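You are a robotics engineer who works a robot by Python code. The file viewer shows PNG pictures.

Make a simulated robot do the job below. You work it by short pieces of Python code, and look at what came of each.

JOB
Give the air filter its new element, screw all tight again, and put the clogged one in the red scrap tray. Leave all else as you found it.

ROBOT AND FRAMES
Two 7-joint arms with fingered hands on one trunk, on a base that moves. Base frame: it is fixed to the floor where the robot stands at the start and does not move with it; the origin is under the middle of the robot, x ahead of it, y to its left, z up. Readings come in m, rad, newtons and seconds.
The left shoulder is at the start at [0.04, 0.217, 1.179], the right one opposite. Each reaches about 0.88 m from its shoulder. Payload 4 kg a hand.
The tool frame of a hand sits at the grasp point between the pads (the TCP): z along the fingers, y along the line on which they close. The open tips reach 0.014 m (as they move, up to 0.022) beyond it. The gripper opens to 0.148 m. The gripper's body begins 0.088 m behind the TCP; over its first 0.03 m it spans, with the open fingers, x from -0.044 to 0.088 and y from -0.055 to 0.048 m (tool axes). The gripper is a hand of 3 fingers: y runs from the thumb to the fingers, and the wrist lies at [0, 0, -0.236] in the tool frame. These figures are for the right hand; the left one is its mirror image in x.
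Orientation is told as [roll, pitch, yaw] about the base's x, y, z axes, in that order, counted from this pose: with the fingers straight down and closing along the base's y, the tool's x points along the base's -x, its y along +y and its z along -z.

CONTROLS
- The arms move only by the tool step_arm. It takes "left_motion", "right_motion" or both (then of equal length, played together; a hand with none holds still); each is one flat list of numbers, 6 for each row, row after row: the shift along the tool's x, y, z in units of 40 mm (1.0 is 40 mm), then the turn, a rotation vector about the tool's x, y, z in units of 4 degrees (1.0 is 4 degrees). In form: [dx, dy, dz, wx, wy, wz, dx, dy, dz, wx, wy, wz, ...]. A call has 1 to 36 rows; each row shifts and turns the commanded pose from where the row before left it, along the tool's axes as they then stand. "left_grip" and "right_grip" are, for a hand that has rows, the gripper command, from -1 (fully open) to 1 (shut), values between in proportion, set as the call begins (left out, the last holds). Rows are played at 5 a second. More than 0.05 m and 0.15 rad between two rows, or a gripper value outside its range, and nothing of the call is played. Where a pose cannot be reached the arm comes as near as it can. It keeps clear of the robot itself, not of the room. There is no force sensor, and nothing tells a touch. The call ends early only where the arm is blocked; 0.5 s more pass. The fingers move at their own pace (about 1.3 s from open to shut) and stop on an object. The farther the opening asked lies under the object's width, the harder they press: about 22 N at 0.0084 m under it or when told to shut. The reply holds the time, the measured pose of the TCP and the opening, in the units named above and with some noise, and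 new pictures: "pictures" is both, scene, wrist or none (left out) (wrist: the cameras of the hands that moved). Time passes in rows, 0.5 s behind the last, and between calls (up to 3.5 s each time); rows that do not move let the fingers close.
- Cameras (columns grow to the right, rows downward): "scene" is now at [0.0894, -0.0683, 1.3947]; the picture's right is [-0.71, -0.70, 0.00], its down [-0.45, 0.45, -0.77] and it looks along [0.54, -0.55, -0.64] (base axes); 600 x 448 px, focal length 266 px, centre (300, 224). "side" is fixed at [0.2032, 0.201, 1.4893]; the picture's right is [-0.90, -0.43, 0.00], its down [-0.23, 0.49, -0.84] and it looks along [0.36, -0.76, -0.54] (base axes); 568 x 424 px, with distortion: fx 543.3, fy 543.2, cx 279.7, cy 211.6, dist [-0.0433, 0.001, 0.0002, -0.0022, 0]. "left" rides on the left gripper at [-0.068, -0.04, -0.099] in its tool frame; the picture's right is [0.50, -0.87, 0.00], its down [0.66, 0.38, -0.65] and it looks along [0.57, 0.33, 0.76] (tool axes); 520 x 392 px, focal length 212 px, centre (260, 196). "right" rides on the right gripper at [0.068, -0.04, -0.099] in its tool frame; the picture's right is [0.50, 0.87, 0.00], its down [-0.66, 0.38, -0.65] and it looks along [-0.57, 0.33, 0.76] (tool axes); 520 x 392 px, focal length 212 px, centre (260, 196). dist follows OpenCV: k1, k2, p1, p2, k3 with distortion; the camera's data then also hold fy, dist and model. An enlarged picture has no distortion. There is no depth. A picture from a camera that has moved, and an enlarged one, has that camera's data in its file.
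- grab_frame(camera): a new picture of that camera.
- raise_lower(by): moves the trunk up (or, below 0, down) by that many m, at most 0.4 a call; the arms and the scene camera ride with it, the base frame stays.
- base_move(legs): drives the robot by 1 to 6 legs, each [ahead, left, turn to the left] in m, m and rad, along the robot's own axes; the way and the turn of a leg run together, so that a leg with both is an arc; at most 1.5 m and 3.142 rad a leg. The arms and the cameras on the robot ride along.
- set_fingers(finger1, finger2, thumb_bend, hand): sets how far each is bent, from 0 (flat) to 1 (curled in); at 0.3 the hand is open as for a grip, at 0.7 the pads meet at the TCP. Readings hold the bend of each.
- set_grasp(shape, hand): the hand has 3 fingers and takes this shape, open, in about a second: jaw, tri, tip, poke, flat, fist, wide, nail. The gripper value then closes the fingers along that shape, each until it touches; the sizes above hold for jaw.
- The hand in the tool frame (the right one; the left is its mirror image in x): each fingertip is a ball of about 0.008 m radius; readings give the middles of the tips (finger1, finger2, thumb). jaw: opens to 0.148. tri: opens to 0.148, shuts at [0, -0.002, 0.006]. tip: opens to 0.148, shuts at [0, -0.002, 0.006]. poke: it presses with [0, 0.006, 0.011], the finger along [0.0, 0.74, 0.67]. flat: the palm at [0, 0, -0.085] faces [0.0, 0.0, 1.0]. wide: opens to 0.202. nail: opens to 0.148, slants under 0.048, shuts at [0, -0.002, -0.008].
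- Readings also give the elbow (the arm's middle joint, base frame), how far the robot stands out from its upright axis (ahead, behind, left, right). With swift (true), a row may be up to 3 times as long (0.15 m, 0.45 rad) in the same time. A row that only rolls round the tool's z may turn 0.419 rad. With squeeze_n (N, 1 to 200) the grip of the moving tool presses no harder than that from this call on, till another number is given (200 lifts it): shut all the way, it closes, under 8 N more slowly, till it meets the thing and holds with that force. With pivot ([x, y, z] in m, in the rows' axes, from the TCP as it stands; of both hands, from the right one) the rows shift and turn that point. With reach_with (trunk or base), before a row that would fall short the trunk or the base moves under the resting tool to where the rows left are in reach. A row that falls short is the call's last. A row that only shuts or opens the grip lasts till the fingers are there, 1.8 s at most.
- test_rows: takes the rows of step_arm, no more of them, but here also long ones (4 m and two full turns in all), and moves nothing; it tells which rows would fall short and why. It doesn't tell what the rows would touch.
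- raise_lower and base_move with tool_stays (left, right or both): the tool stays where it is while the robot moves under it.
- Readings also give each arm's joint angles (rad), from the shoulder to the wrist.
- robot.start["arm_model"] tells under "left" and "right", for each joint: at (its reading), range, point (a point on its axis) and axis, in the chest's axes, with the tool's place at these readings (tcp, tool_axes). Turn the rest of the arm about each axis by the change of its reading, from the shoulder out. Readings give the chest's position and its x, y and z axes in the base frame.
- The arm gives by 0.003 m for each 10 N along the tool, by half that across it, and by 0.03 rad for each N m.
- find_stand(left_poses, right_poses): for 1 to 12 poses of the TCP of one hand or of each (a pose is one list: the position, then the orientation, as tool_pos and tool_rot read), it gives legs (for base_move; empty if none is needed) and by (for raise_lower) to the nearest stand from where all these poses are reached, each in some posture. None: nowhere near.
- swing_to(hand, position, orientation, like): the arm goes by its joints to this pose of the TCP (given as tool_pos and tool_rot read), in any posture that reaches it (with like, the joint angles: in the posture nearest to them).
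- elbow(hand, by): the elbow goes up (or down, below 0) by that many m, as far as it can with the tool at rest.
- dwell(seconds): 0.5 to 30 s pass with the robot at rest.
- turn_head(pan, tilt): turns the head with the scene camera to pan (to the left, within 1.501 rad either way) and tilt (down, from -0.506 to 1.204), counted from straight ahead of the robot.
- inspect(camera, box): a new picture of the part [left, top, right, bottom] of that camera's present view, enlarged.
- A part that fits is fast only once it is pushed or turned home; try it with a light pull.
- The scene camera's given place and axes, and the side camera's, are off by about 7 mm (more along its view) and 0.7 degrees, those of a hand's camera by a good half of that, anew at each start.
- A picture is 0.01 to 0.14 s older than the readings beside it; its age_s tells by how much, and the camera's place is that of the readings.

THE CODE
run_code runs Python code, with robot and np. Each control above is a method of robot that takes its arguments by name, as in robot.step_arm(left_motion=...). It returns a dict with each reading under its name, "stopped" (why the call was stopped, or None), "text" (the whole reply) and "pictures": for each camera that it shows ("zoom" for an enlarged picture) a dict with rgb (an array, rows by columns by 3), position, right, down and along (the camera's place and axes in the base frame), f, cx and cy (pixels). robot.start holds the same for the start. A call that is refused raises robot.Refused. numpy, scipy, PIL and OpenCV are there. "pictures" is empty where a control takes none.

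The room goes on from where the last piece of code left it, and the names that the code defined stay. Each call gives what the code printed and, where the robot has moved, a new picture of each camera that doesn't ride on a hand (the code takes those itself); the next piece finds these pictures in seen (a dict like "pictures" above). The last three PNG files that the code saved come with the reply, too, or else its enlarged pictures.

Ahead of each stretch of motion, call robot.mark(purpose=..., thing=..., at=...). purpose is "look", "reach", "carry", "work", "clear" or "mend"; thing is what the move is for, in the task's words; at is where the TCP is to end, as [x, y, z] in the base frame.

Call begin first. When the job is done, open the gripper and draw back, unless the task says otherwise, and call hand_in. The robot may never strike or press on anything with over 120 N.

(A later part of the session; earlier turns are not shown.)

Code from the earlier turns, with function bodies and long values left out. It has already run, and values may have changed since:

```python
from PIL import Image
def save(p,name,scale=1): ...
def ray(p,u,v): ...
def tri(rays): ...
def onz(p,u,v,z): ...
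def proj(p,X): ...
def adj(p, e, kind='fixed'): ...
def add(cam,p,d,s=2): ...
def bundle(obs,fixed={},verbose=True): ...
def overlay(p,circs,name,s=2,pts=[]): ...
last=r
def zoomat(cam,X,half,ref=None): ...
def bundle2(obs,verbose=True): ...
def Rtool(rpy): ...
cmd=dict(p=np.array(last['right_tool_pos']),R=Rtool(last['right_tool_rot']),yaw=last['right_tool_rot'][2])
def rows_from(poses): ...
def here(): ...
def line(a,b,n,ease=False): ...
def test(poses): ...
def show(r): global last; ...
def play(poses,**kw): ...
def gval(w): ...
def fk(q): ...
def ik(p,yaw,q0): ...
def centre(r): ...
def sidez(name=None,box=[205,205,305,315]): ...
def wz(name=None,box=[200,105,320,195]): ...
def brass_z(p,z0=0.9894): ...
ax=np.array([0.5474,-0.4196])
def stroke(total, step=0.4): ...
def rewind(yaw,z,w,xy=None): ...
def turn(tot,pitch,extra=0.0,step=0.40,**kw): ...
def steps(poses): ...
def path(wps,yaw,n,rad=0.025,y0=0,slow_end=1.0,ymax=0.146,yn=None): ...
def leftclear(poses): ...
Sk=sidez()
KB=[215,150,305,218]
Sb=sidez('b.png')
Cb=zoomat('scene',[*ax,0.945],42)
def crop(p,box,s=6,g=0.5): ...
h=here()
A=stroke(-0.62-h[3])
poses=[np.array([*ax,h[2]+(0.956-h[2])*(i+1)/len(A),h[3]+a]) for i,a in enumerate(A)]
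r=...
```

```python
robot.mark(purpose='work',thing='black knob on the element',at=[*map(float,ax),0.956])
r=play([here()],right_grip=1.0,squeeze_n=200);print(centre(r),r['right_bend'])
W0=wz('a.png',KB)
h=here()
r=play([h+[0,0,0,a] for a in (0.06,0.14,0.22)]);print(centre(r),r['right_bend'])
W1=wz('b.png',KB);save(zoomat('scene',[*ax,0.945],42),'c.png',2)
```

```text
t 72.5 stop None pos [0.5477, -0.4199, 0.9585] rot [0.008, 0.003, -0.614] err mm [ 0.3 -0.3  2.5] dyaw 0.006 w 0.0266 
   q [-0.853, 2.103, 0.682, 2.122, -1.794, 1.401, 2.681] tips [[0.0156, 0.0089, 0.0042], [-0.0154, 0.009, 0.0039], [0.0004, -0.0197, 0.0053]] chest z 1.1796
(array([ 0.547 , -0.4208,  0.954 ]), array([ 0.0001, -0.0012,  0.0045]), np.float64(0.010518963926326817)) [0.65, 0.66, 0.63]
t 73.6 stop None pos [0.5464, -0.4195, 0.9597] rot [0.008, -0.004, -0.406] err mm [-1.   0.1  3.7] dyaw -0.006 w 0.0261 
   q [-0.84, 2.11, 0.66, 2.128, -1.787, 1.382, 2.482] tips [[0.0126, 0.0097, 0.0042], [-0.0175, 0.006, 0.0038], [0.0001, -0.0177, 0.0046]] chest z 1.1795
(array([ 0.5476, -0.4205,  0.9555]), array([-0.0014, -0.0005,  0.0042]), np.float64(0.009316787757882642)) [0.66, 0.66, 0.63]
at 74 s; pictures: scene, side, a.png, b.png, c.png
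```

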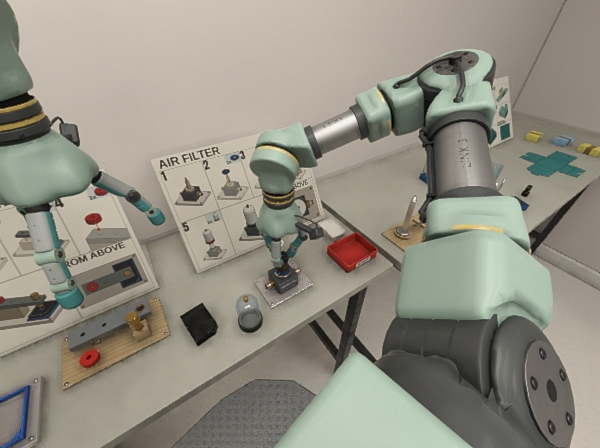

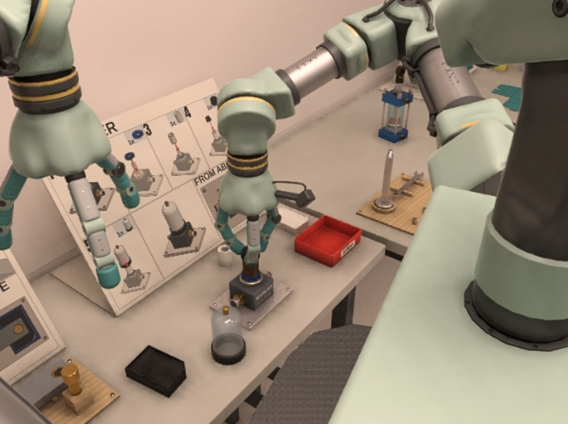

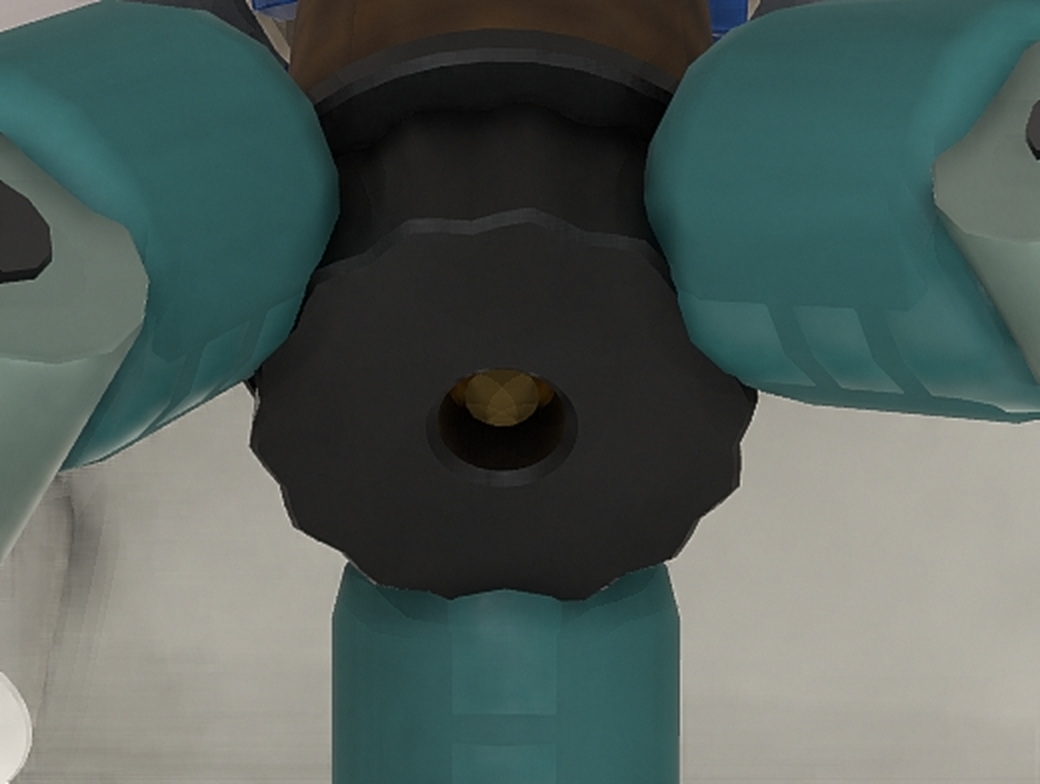

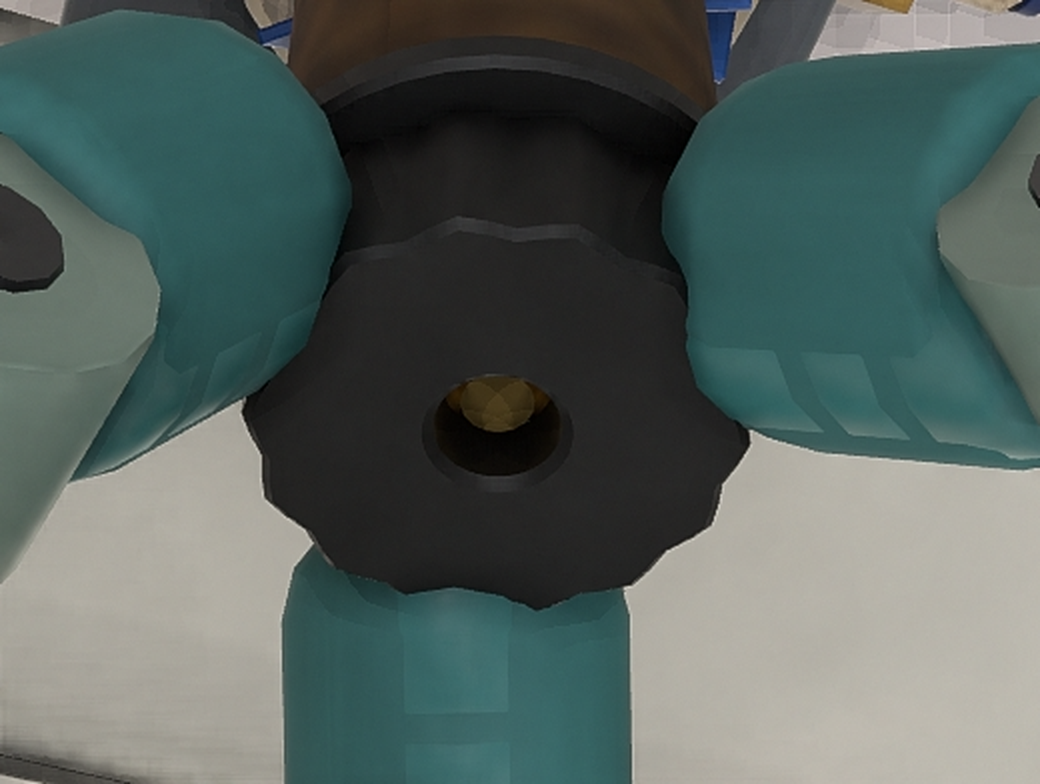

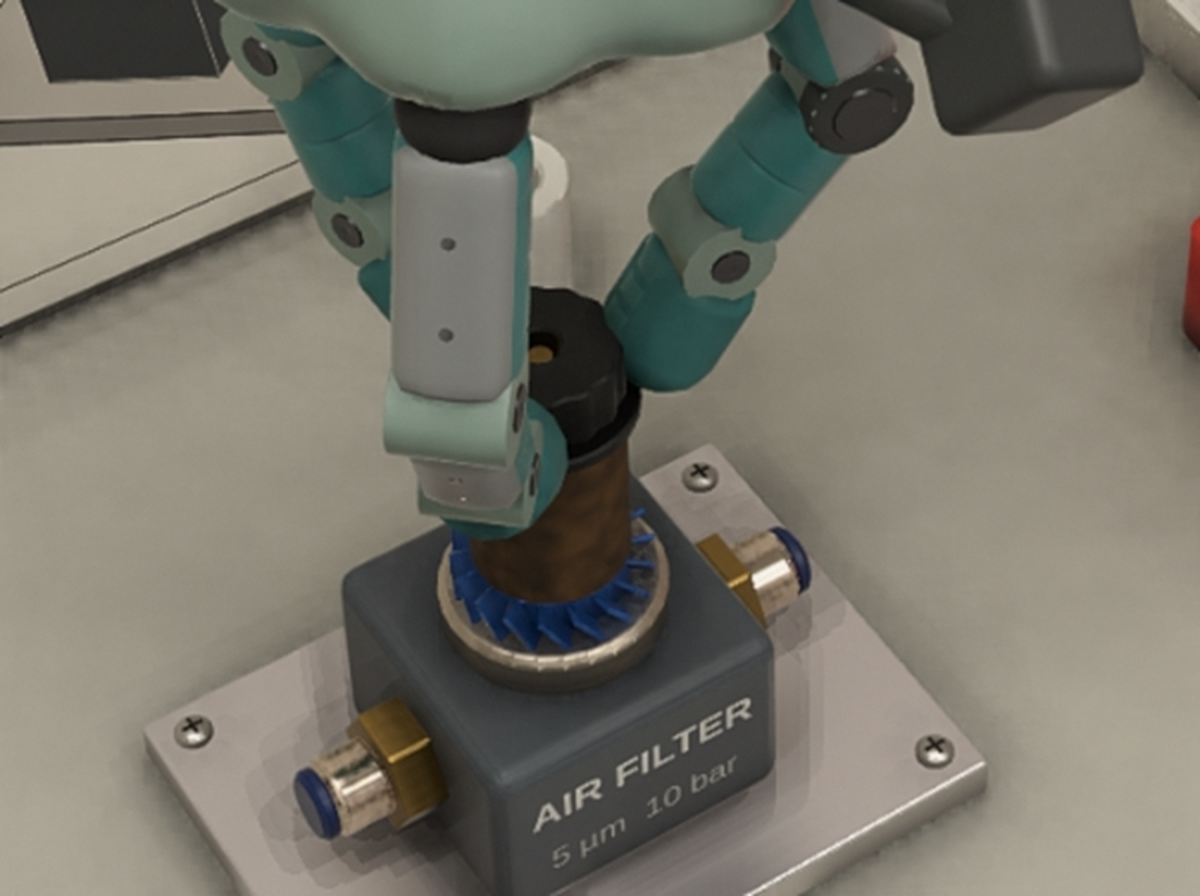

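```python
h=here()
r=play([h+[0,0,0,a] for a in (0.08,0.16)]);print(centre(r),r['right_bend'])
W2=wz('b.png',KB);save(zoomat('scene',[*ax,0.945],42),'c.png',2);save(robot.grab_frame(camera='right')['pictures']['right'],'a.png',2)
```

```text
t 74.5 stop None pos [0.546, -0.4196, 0.9596] rot [0.011, -0.003, -0.252] err mm [-1.4  0.   3.6] dyaw -0.012 w 0.0262 
   q [-0.836, 2.108, 0.663, 2.128, -1.784, 1.386, 2.321] tips [[0.0124, 0.012, 0.0043], [-0.0175, 0.0037, 0.0043], [0.0001, -0.0177, 0.0046]] chest z 1.1784
(array([ 0.5463, -0.4198,  0.9552]), array([-0.0003, -0.0001,  0.0044]), np.float64(0.009583392008033216)) [0.66, 0.65, 0.63]
at 74 s; pictures: scene, side, b.png, c.png, a.png
```

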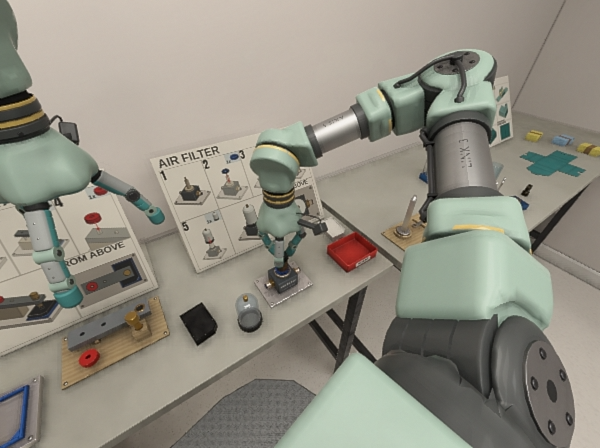

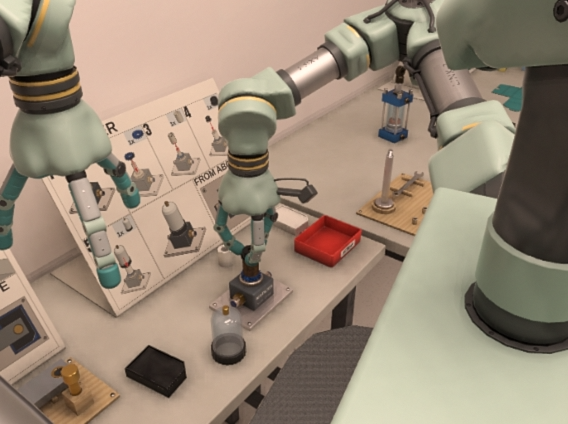

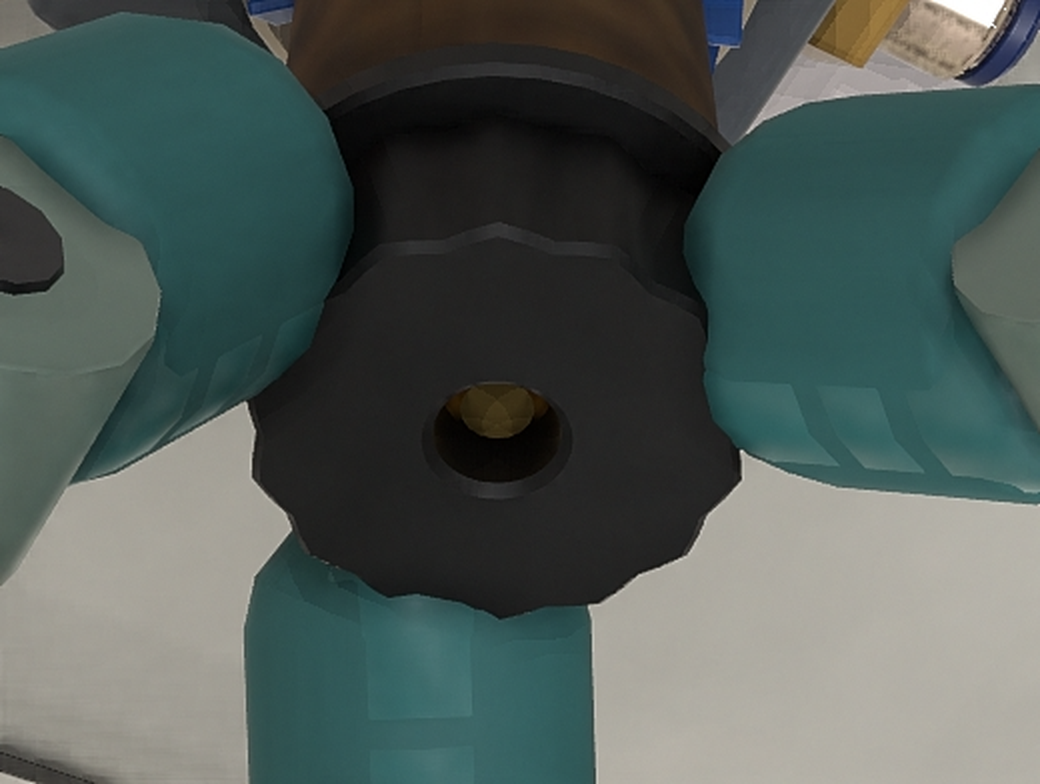

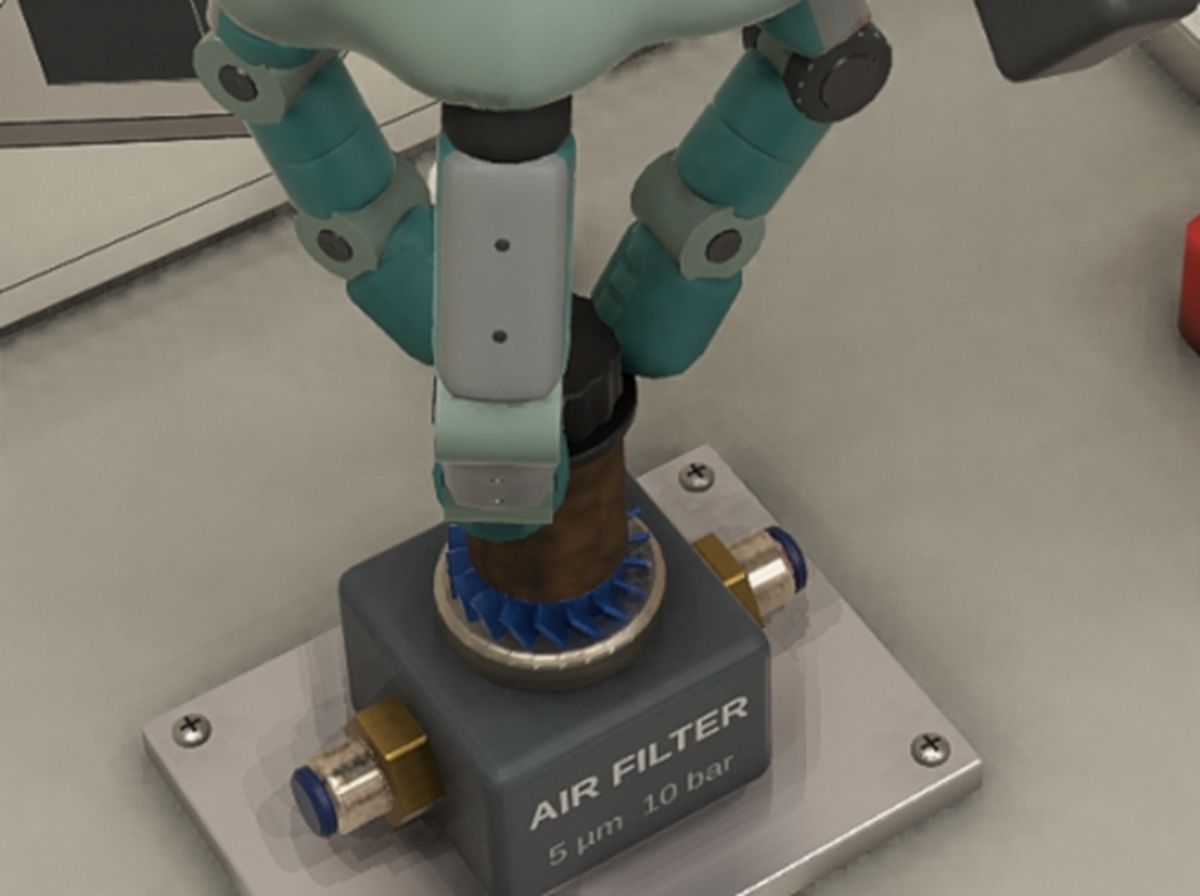

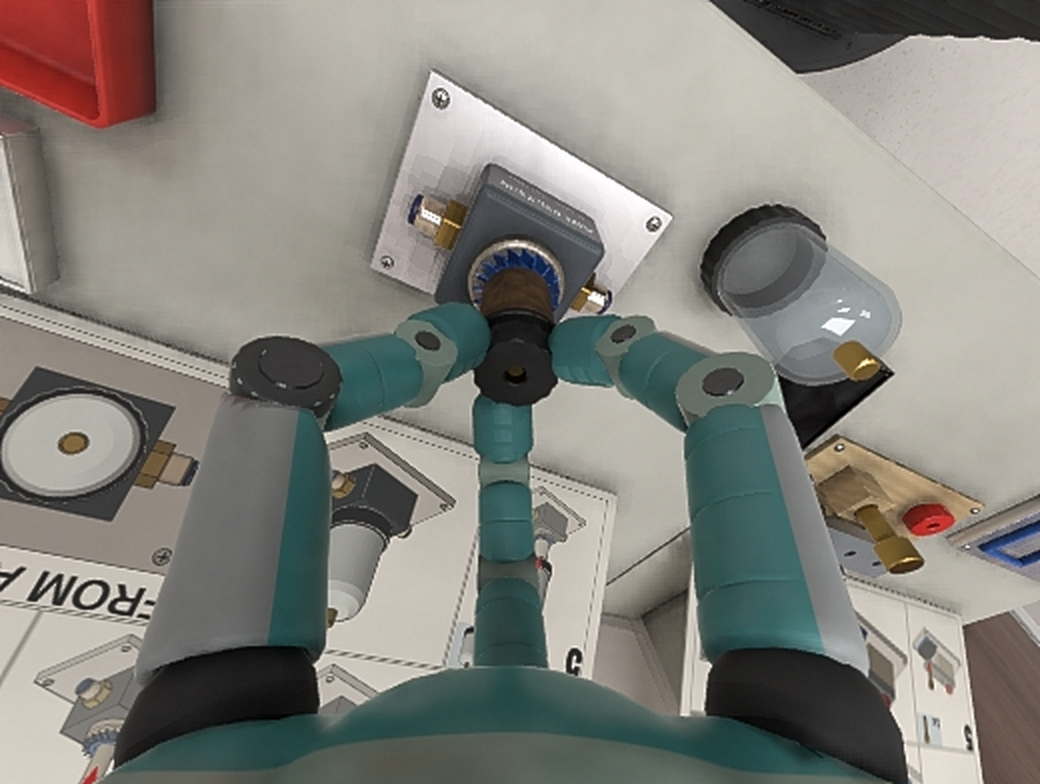

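```python
h=here()
r=play([h+[0,0,-0.001,0.07],h+[0,0,-0.002,0.14]]);print(centre(r),r['right_bend'])
W3=wz('b.png',KB);save(zoomat('scene',[*ax,0.945],42),'c.png',2)
```

```text
t 75.2 stop None pos [0.5462, -0.42, 0.9585] rot [0.012, -0.008, -0.113] err mm [-1.2 -0.4  4.5] dyaw -0.013 w 0.0263 
   q [-0.831, 2.114, 0.651, 2.126, -1.777, 1.374, 2.183] tips [[0.0096, 0.012, 0.0024], [-0.0179, 0.0022, 0.0044], [0.0001, -0.0177, 0.0046]] chest z 1.1785
(array([ 0.5474, -0.421 ,  0.9547]), array([-0.0013, -0.0009,  0.0038]), np.float64(0.008877708216340003)) [0.67, 0.66, 0.63]
at 75 s; pictures: scene, side, b.png, c.png
```

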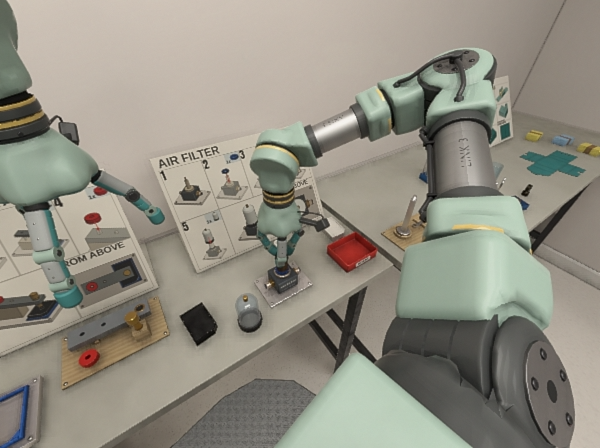

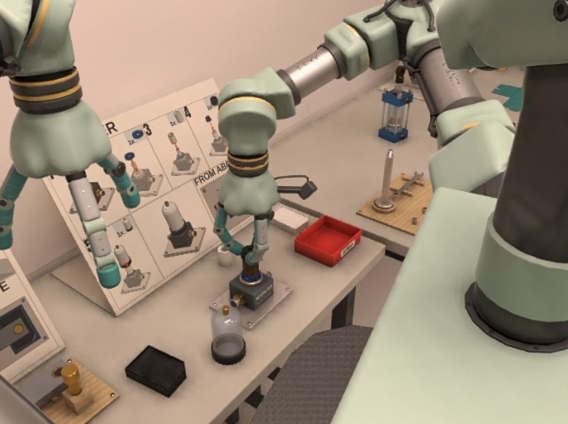

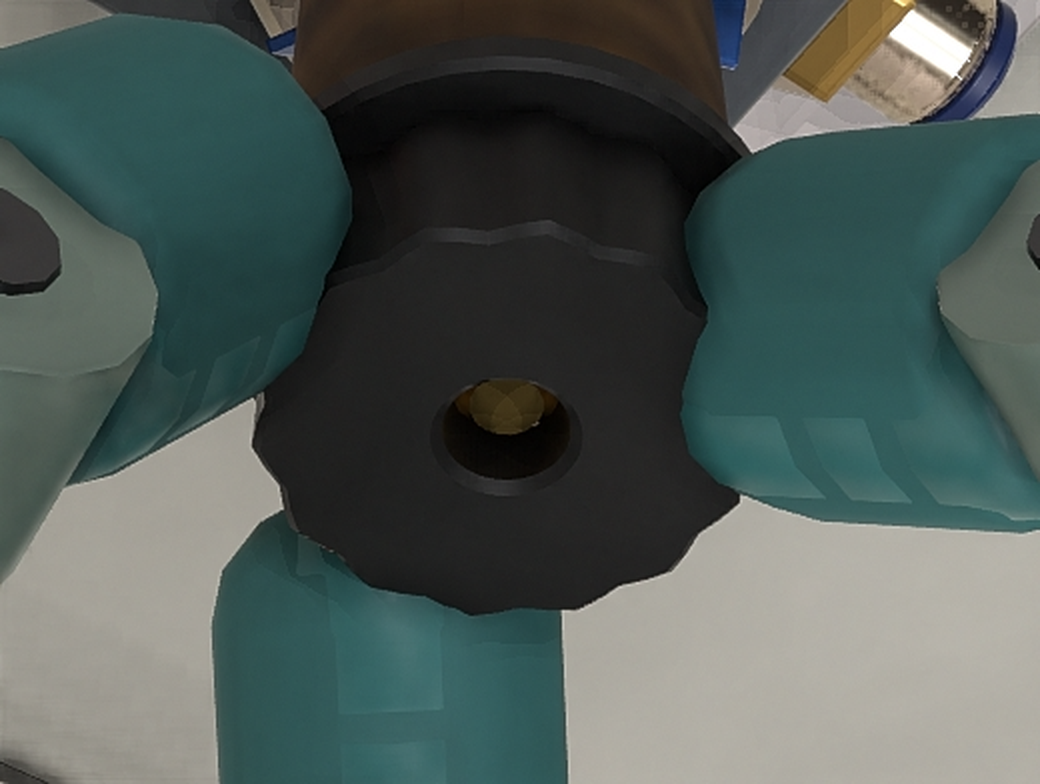

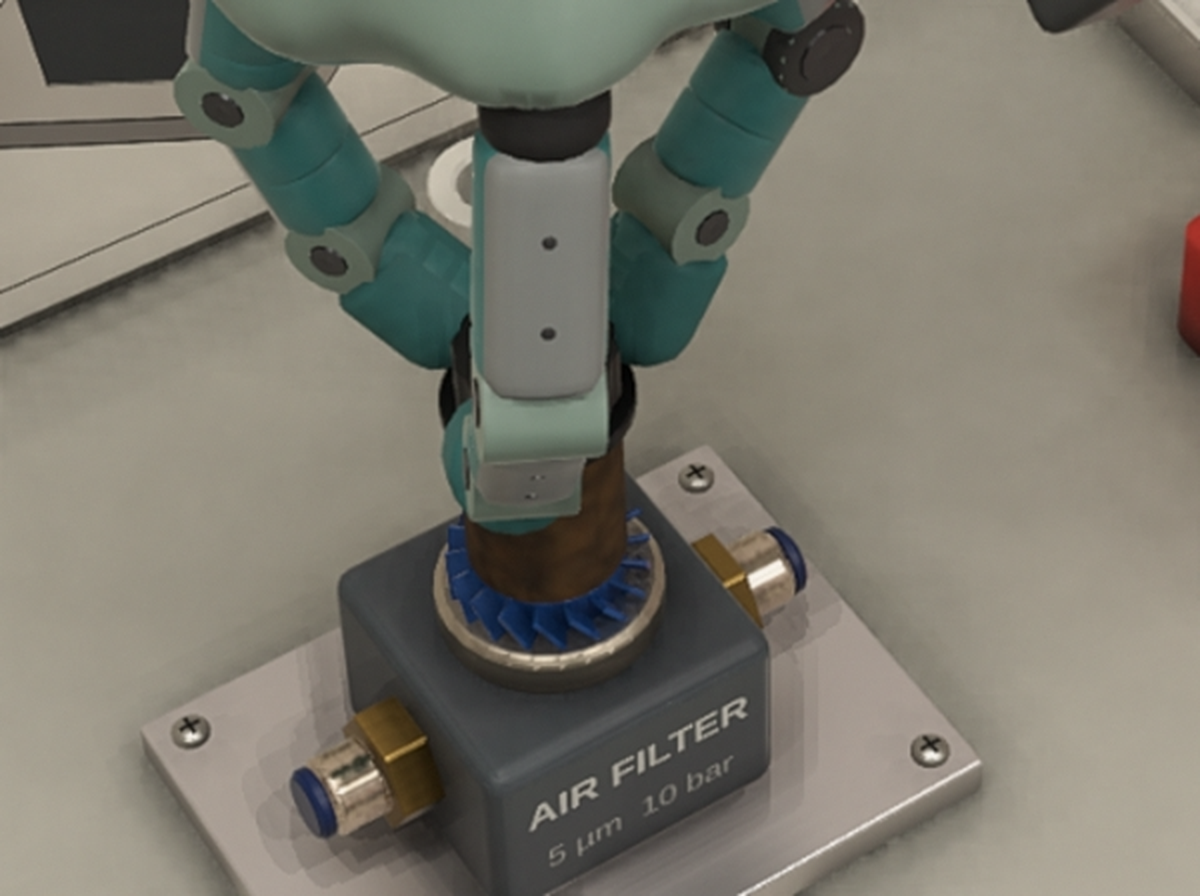

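```python
save(robot.inspect(camera='scene',box=[268,122,318,182])['pictures']['zoom'],'a.png',1.6)
save(robot.inspect(camera='scene',box=[160,150,255,221])['pictures']['zoom'],'b.png',1.6)
save(robot.inspect(camera='side',box=[125,85,230,185])['pictures']['zoom'],'c.png',2)
```

```text
at 75 s; pictures: a.png, b.png, c.png
```

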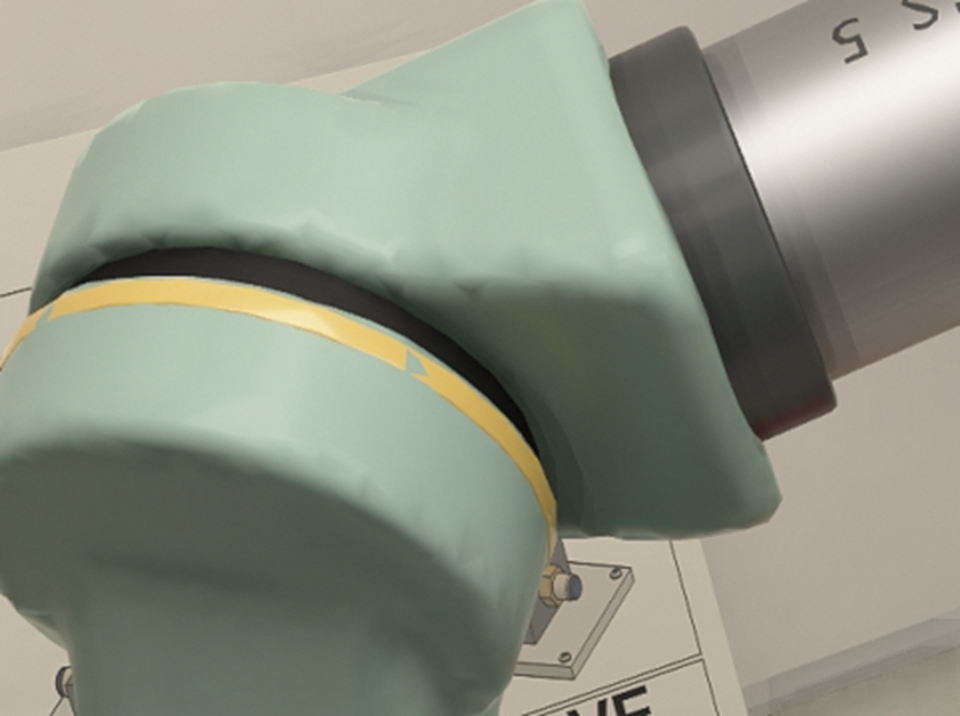

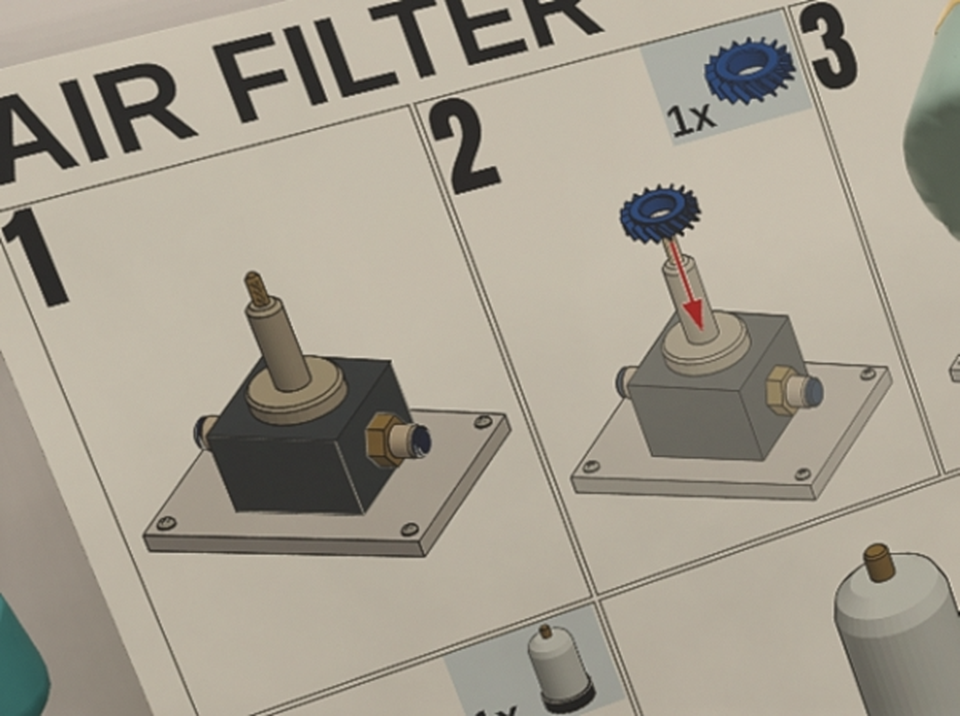

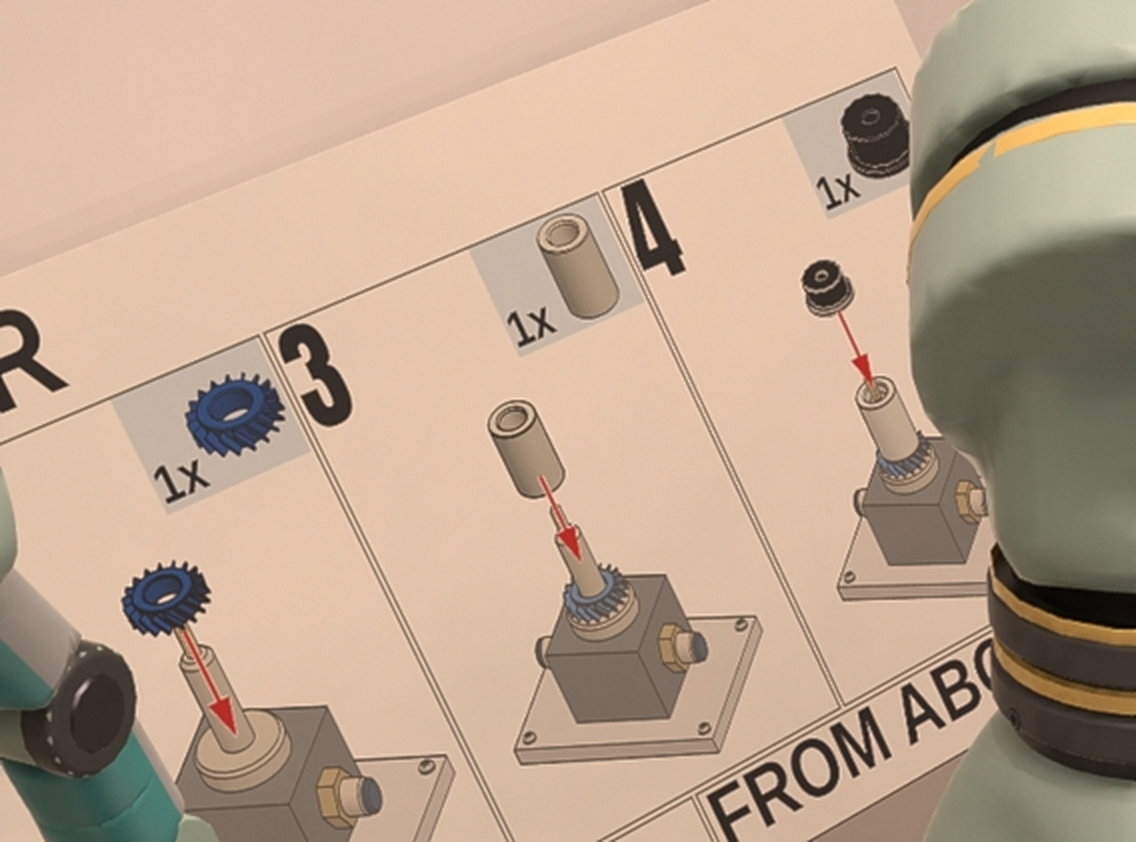

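```python
def ecc(yaw,z,e,ey=0.0):
    R=Rtool([0,0,yaw]);return np.array([*(ax+(R@[e,ey,0])[:2]),z,yaw])
robot.mark(purpose='mend',thing='black knob on the element',at=[*map(float,ax),0.951])
h=here()
r=play([h+[0,0,0.002,-0.1]]+line(h+[0,0,0.002,-0.1],ecc(-0.62,0.9507,0.004),4),right_grip=gval(0.05))
r=play([here()],right_grip=1.0);print(centre(r),r['right_bend'])
KB=[205,145,315,228]
W0=wz('a.png',KB)
robot.mark(purpose='work',thing='black knob on the element',at=[*map(float,ax),0.951])
r=play([ecc(-0.62+a,0.9507,0.004) for a in (0.06,0.14,0.22,0.3)]);print(centre(r),r['right_bend'])
W1=wz('b.png',KB);save(zoomat('scene',[*ax,0.945],42),'c.png',2)
```

```text
t 76.6 stop None pos [0.5433, -0.418, 0.9524] rot [0.001, -0.004, -0.622] err mm [-0.8 -0.7  1.7] dyaw -0.002 w 0.0517 
   q [-0.869, 2.103, 0.688, 2.147, -1.82, 1.396, 2.723] tips [[0.029, 0.0154, 0.0061], [-0.0288, 0.016, 0.0056], [-0.0002, -0.0329, 0.0051]] chest z 1.1777
t 78.2 stop None pos [0.5434, -0.418, 0.9516] rot [0.002, -0.004, -0.621] err mm [-0.7 -0.7  0.9] dyaw -0.001 w 0.0253 
   q [-0.869, 2.103, 0.686, 2.149, -1.82, 1.396, 2.723] tips [[0.015, 0.0086, 0.0054], [-0.0212, 0.0132, 0.0054], [0.0002, -0.0202, 0.007]] chest z 1.1777
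(array([ 0.5473, -0.4203,  0.9457]), array([-0.0044,  0.0004,  0.0059]), np.float64(0.01310084250180452)) [0.66, 0.61, 0.63]
t 79.6 stop None pos [0.5431, -0.4191, 0.945] rot [0.004, 0.005, -0.326] err mm [-0.5 -0.8 -5.7] dyaw -0.006 w 0.0231 
   q [-0.86, 2.108, 0.653, 2.147, -1.806, 1.361, 2.433] tips [[0.0107, 0.0088, 0.0036], [-0.0181, 0.0093, 0.0042], [-0.0003, -0.0183, 0.0058]] chest z 1.1769
(array([ 0.5464, -0.4213,  0.9404]), array([-0.0039, -0.0011,  0.0045]), np.float64(0.009600856676908374)) [0.68, 0.64, 0.64]
at 80 s; pictures: scene, side, a.png, b.png, c.png
```

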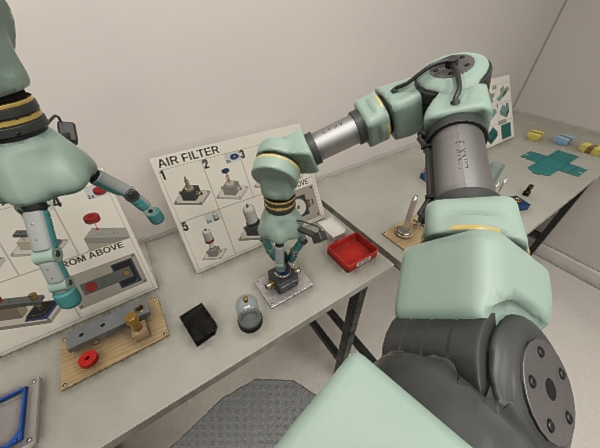

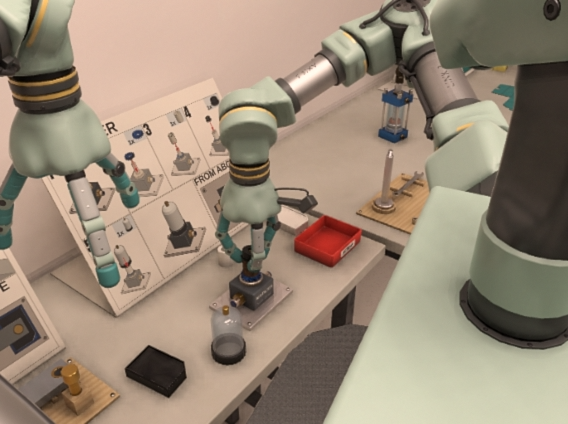

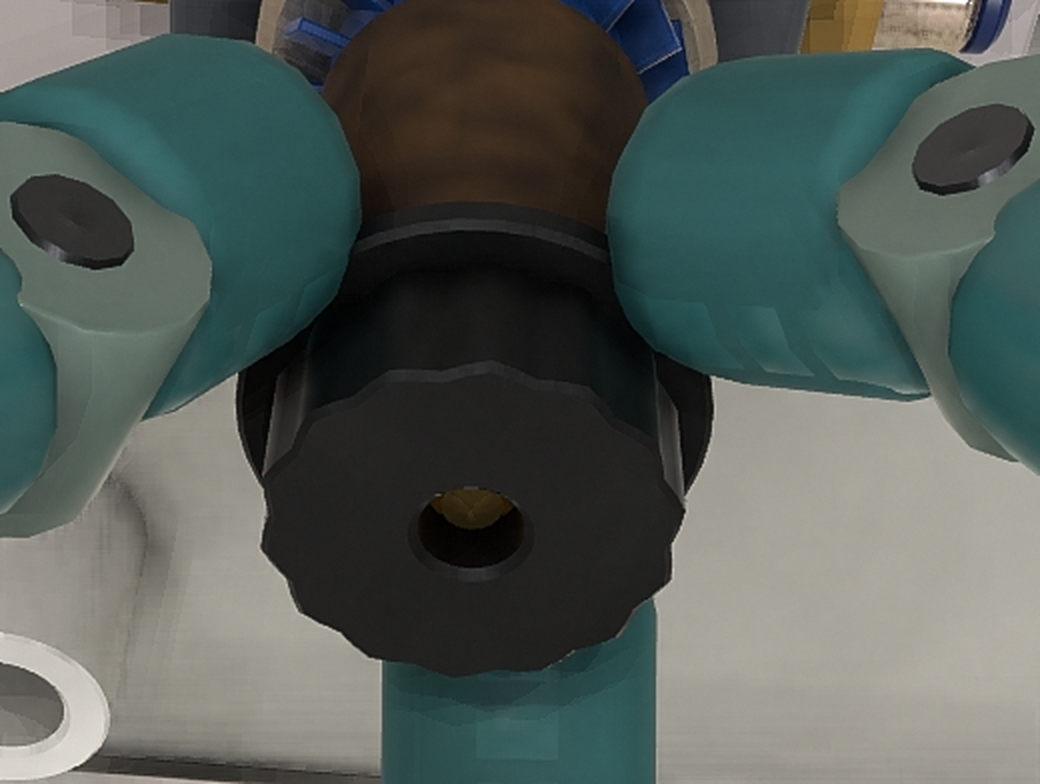

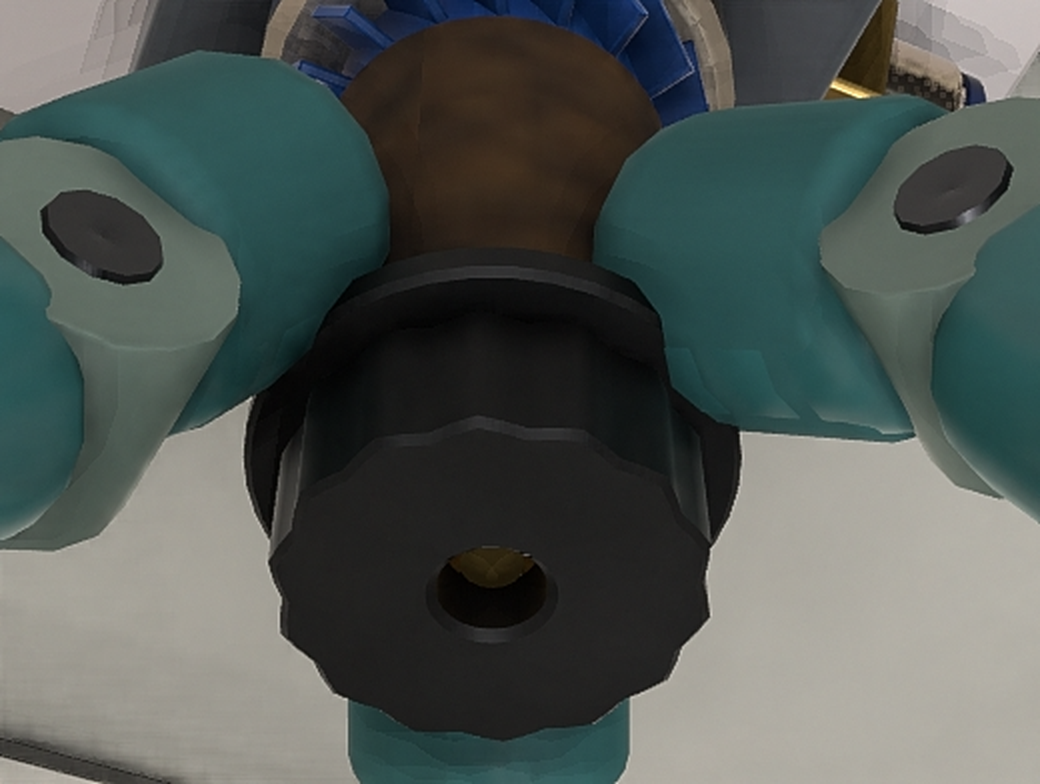

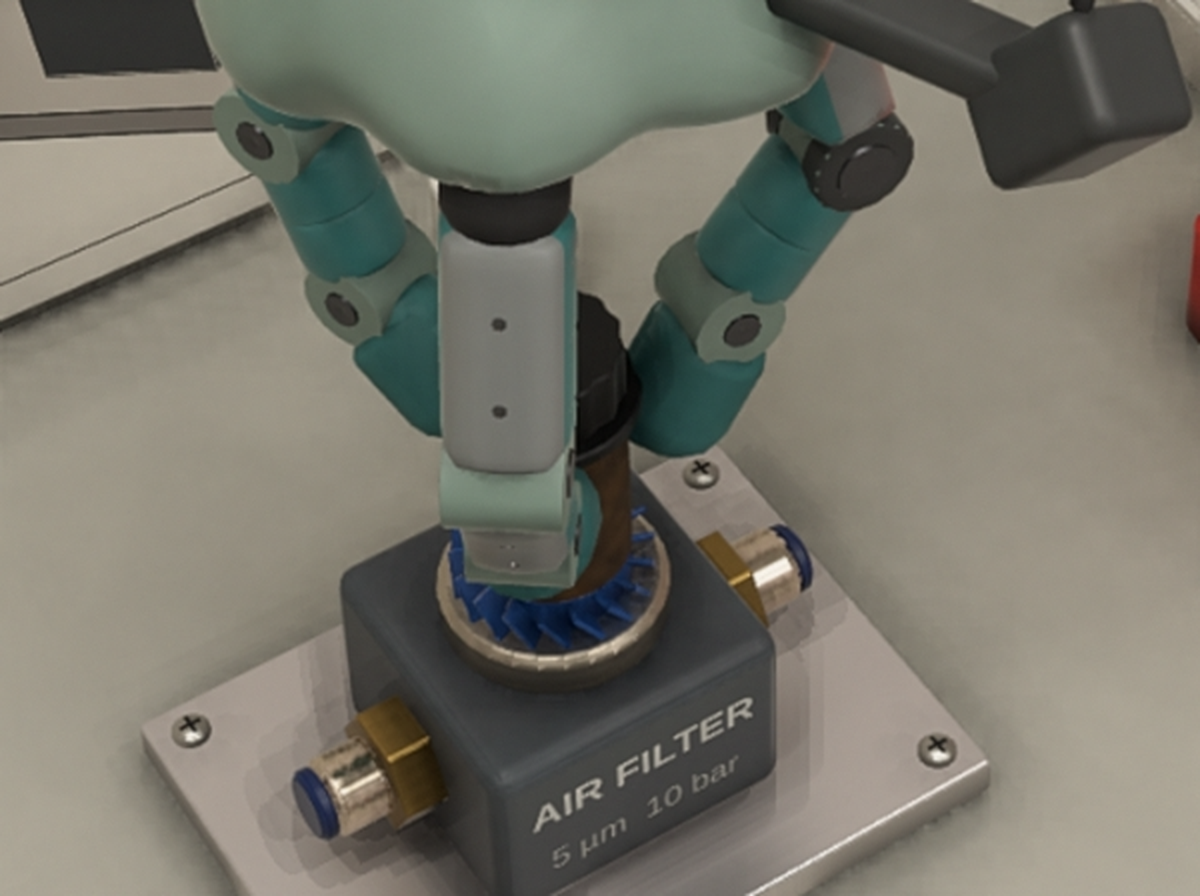

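```python
robot.mark(purpose='mend',thing='black knob on the element',at=[*map(float,ax),0.9565])
h=here()
r=play([h+[0,0,-0.003,-0.05],h+[0,0,-0.003,-0.1]]+line(h+[0,0,-0.003,-0.1],ecc(-0.62,0.9565,0.007),3),right_grip=gval(0.054))
r=robot.set_fingers(finger1=0.695,finger2=0.65,thumb_bend=0.75,hand='right');show(r);print(centre(r),r['right_bend'])
W0=wz('a.png',KB)
robot.mark(purpose='work',thing='black knob on the element',at=[*map(float,ax),0.9565])
r=play([ecc(-0.62+a,0.9565,0.007) for a in (0.06,0.14,0.22,0.3)]);print(centre(r),r['right_bend'])
W1=wz('b.png',KB);save(zoomat('scene',[*ax,0.945],42),'c.png',2)
```

```text
t 81.1 stop None pos [0.5404, -0.4156, 0.9586] rot [0.002, -0.001, -0.62] err mm [-1.3 -0.1  2.1] dyaw 0.0 w 0.0539 
   q [-0.838, 2.108, 0.67, 2.155, -1.801, 1.396, 2.721] tips [[0.0315, 0.018, 0.0058], [-0.0301, 0.0169, 0.0063], [-0.0006, -0.0346, 0.0055]] chest z 1.1776
t 82.4 stop None pos [0.5396, -0.418, 0.9607] rot [-0.001, -0.003, -0.622] err mm [-2.1 -2.5  4.2] dyaw -0.002 w 0.0088 
   q [-0.833, 2.11, 0.668, 2.154, -1.798, 1.405, 2.716] tips [[0.0124, 0.007, 0.0075], [-0.0227, 0.0152, 0.0093], [0.0007, -0.0139, 0.0072]] chest z 1.177
(array([ 0.5475, -0.4187,  0.9527]), array([-0.0068,  0.004 ,  0.008 ]), np.float64(0.011431919839644051)) [0.66, 0.58, 0.68]
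t 83.6 stop None pos [0.5375, -0.4181, 0.96] rot [-0.006, -0.001, -0.338] err mm [-3.3 -0.7  3.5] dyaw -0.018 w 0.0071 
   q [-0.829, 2.11, 0.663, 2.155, -1.798, 1.405, 2.433] tips [[0.0088, 0.006, 0.0071], [-0.0272, 0.0118, 0.0083], [-0.0007, -0.0131, 0.0069]] chest z 1.1772
(array([ 0.5481, -0.4182,  0.9526]), array([-0.0101,  0.0035,  0.0074]), np.float64(0.011042167350018756)) [0.68, 0.58, 0.69]
at 84 s; pictures: scene, side, a.png, b.png, c.png
```

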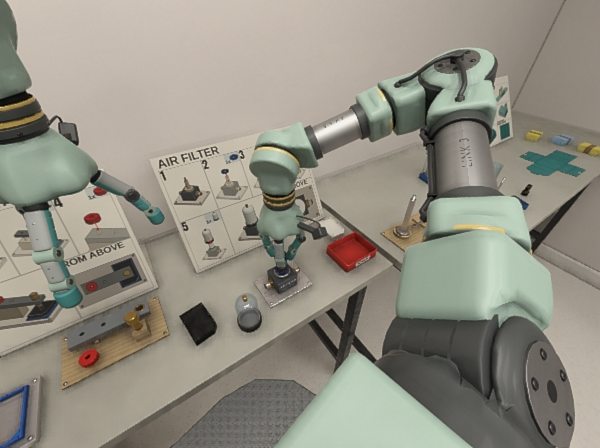

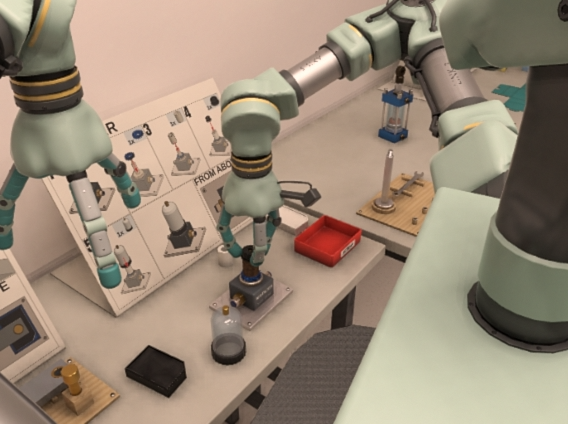

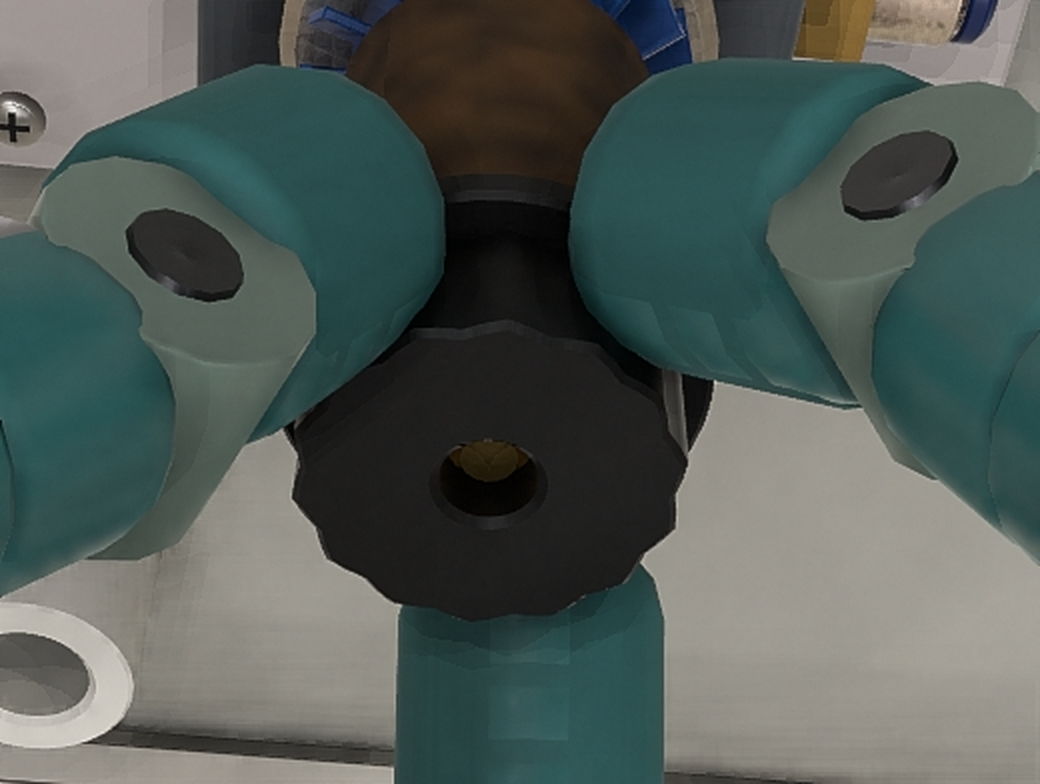

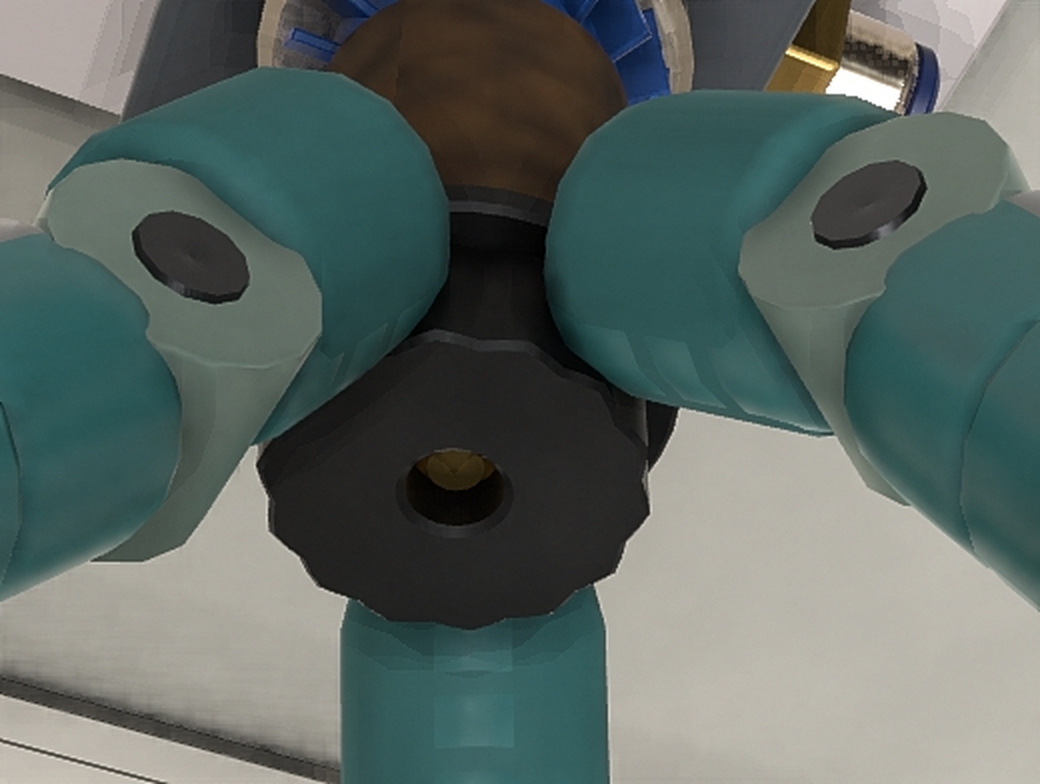

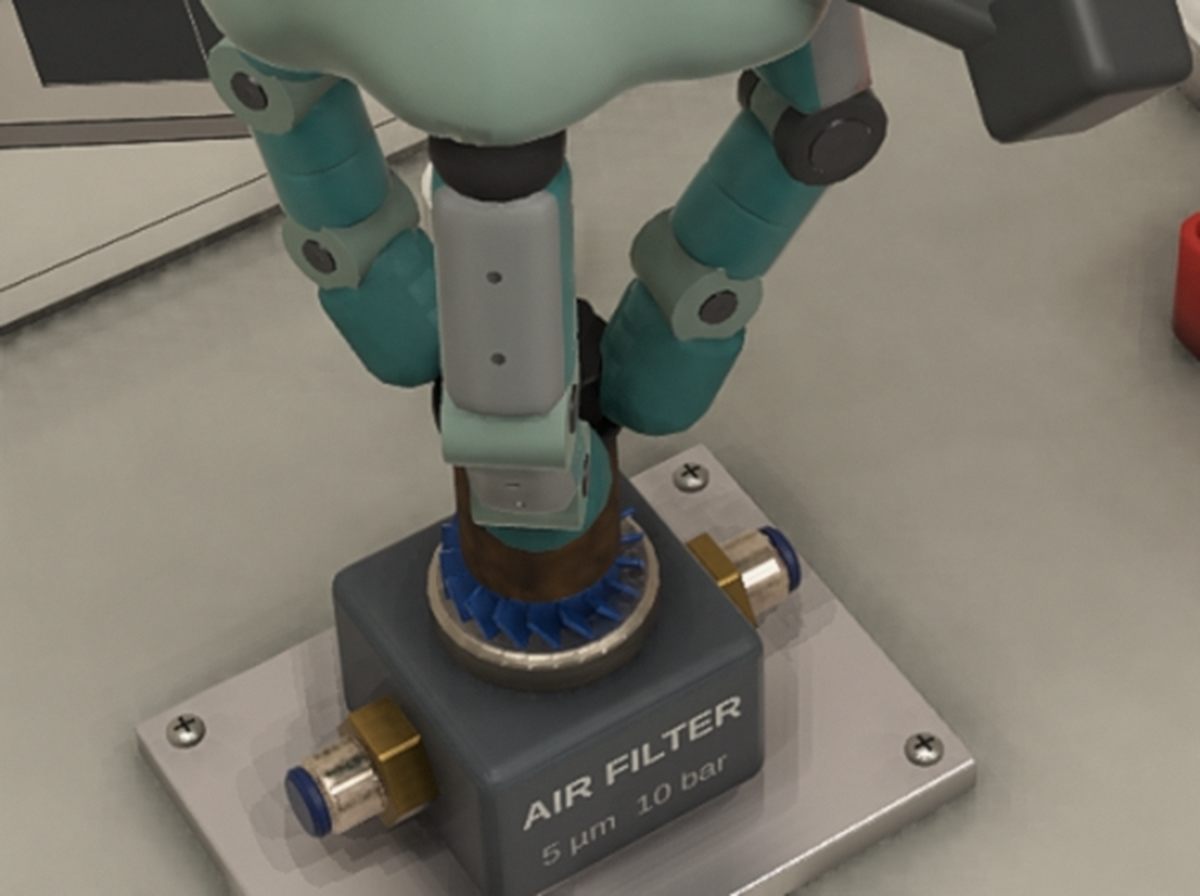

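```python
y=cmd['yaw']
r=play([ecc(y+a,0.9565,0.007) for a in (0.07,0.14,0.2)]);print(centre(r),r['right_bend'],r['chest position'],r['robot x, y, heading'])
W1=wz('b.png',KB);save(zoomat('scene',[*ax,0.945],42),'c.png',2)
```

```text
t 84.6 stop None pos [0.5363, -0.4195, 0.9604] rot [-0.004, -0.003, -0.141] err mm [-4.2 -0.7  3.9] dyaw -0.021 w 0.0043 
   q [-0.81, 2.11, 0.639, 2.159, -1.789, 1.391, 2.232] tips [[0.0081, 0.006, 0.0065], [-0.0284, 0.0098, 0.0088], [-0.0006, -0.0121, 0.007]] chest z 1.1772
(array([ 0.5473, -0.4172,  0.953 ]), array([-0.0106,  0.0038,  0.0074]), np.float64(0.010798369269226157)) [0.69, 0.57, 0.69] [0.1512, -0.0849, 1.1772] [0.1499, -0.0822, -0.002]
at 85 s; pictures: scene, side, b.png, c.png
```

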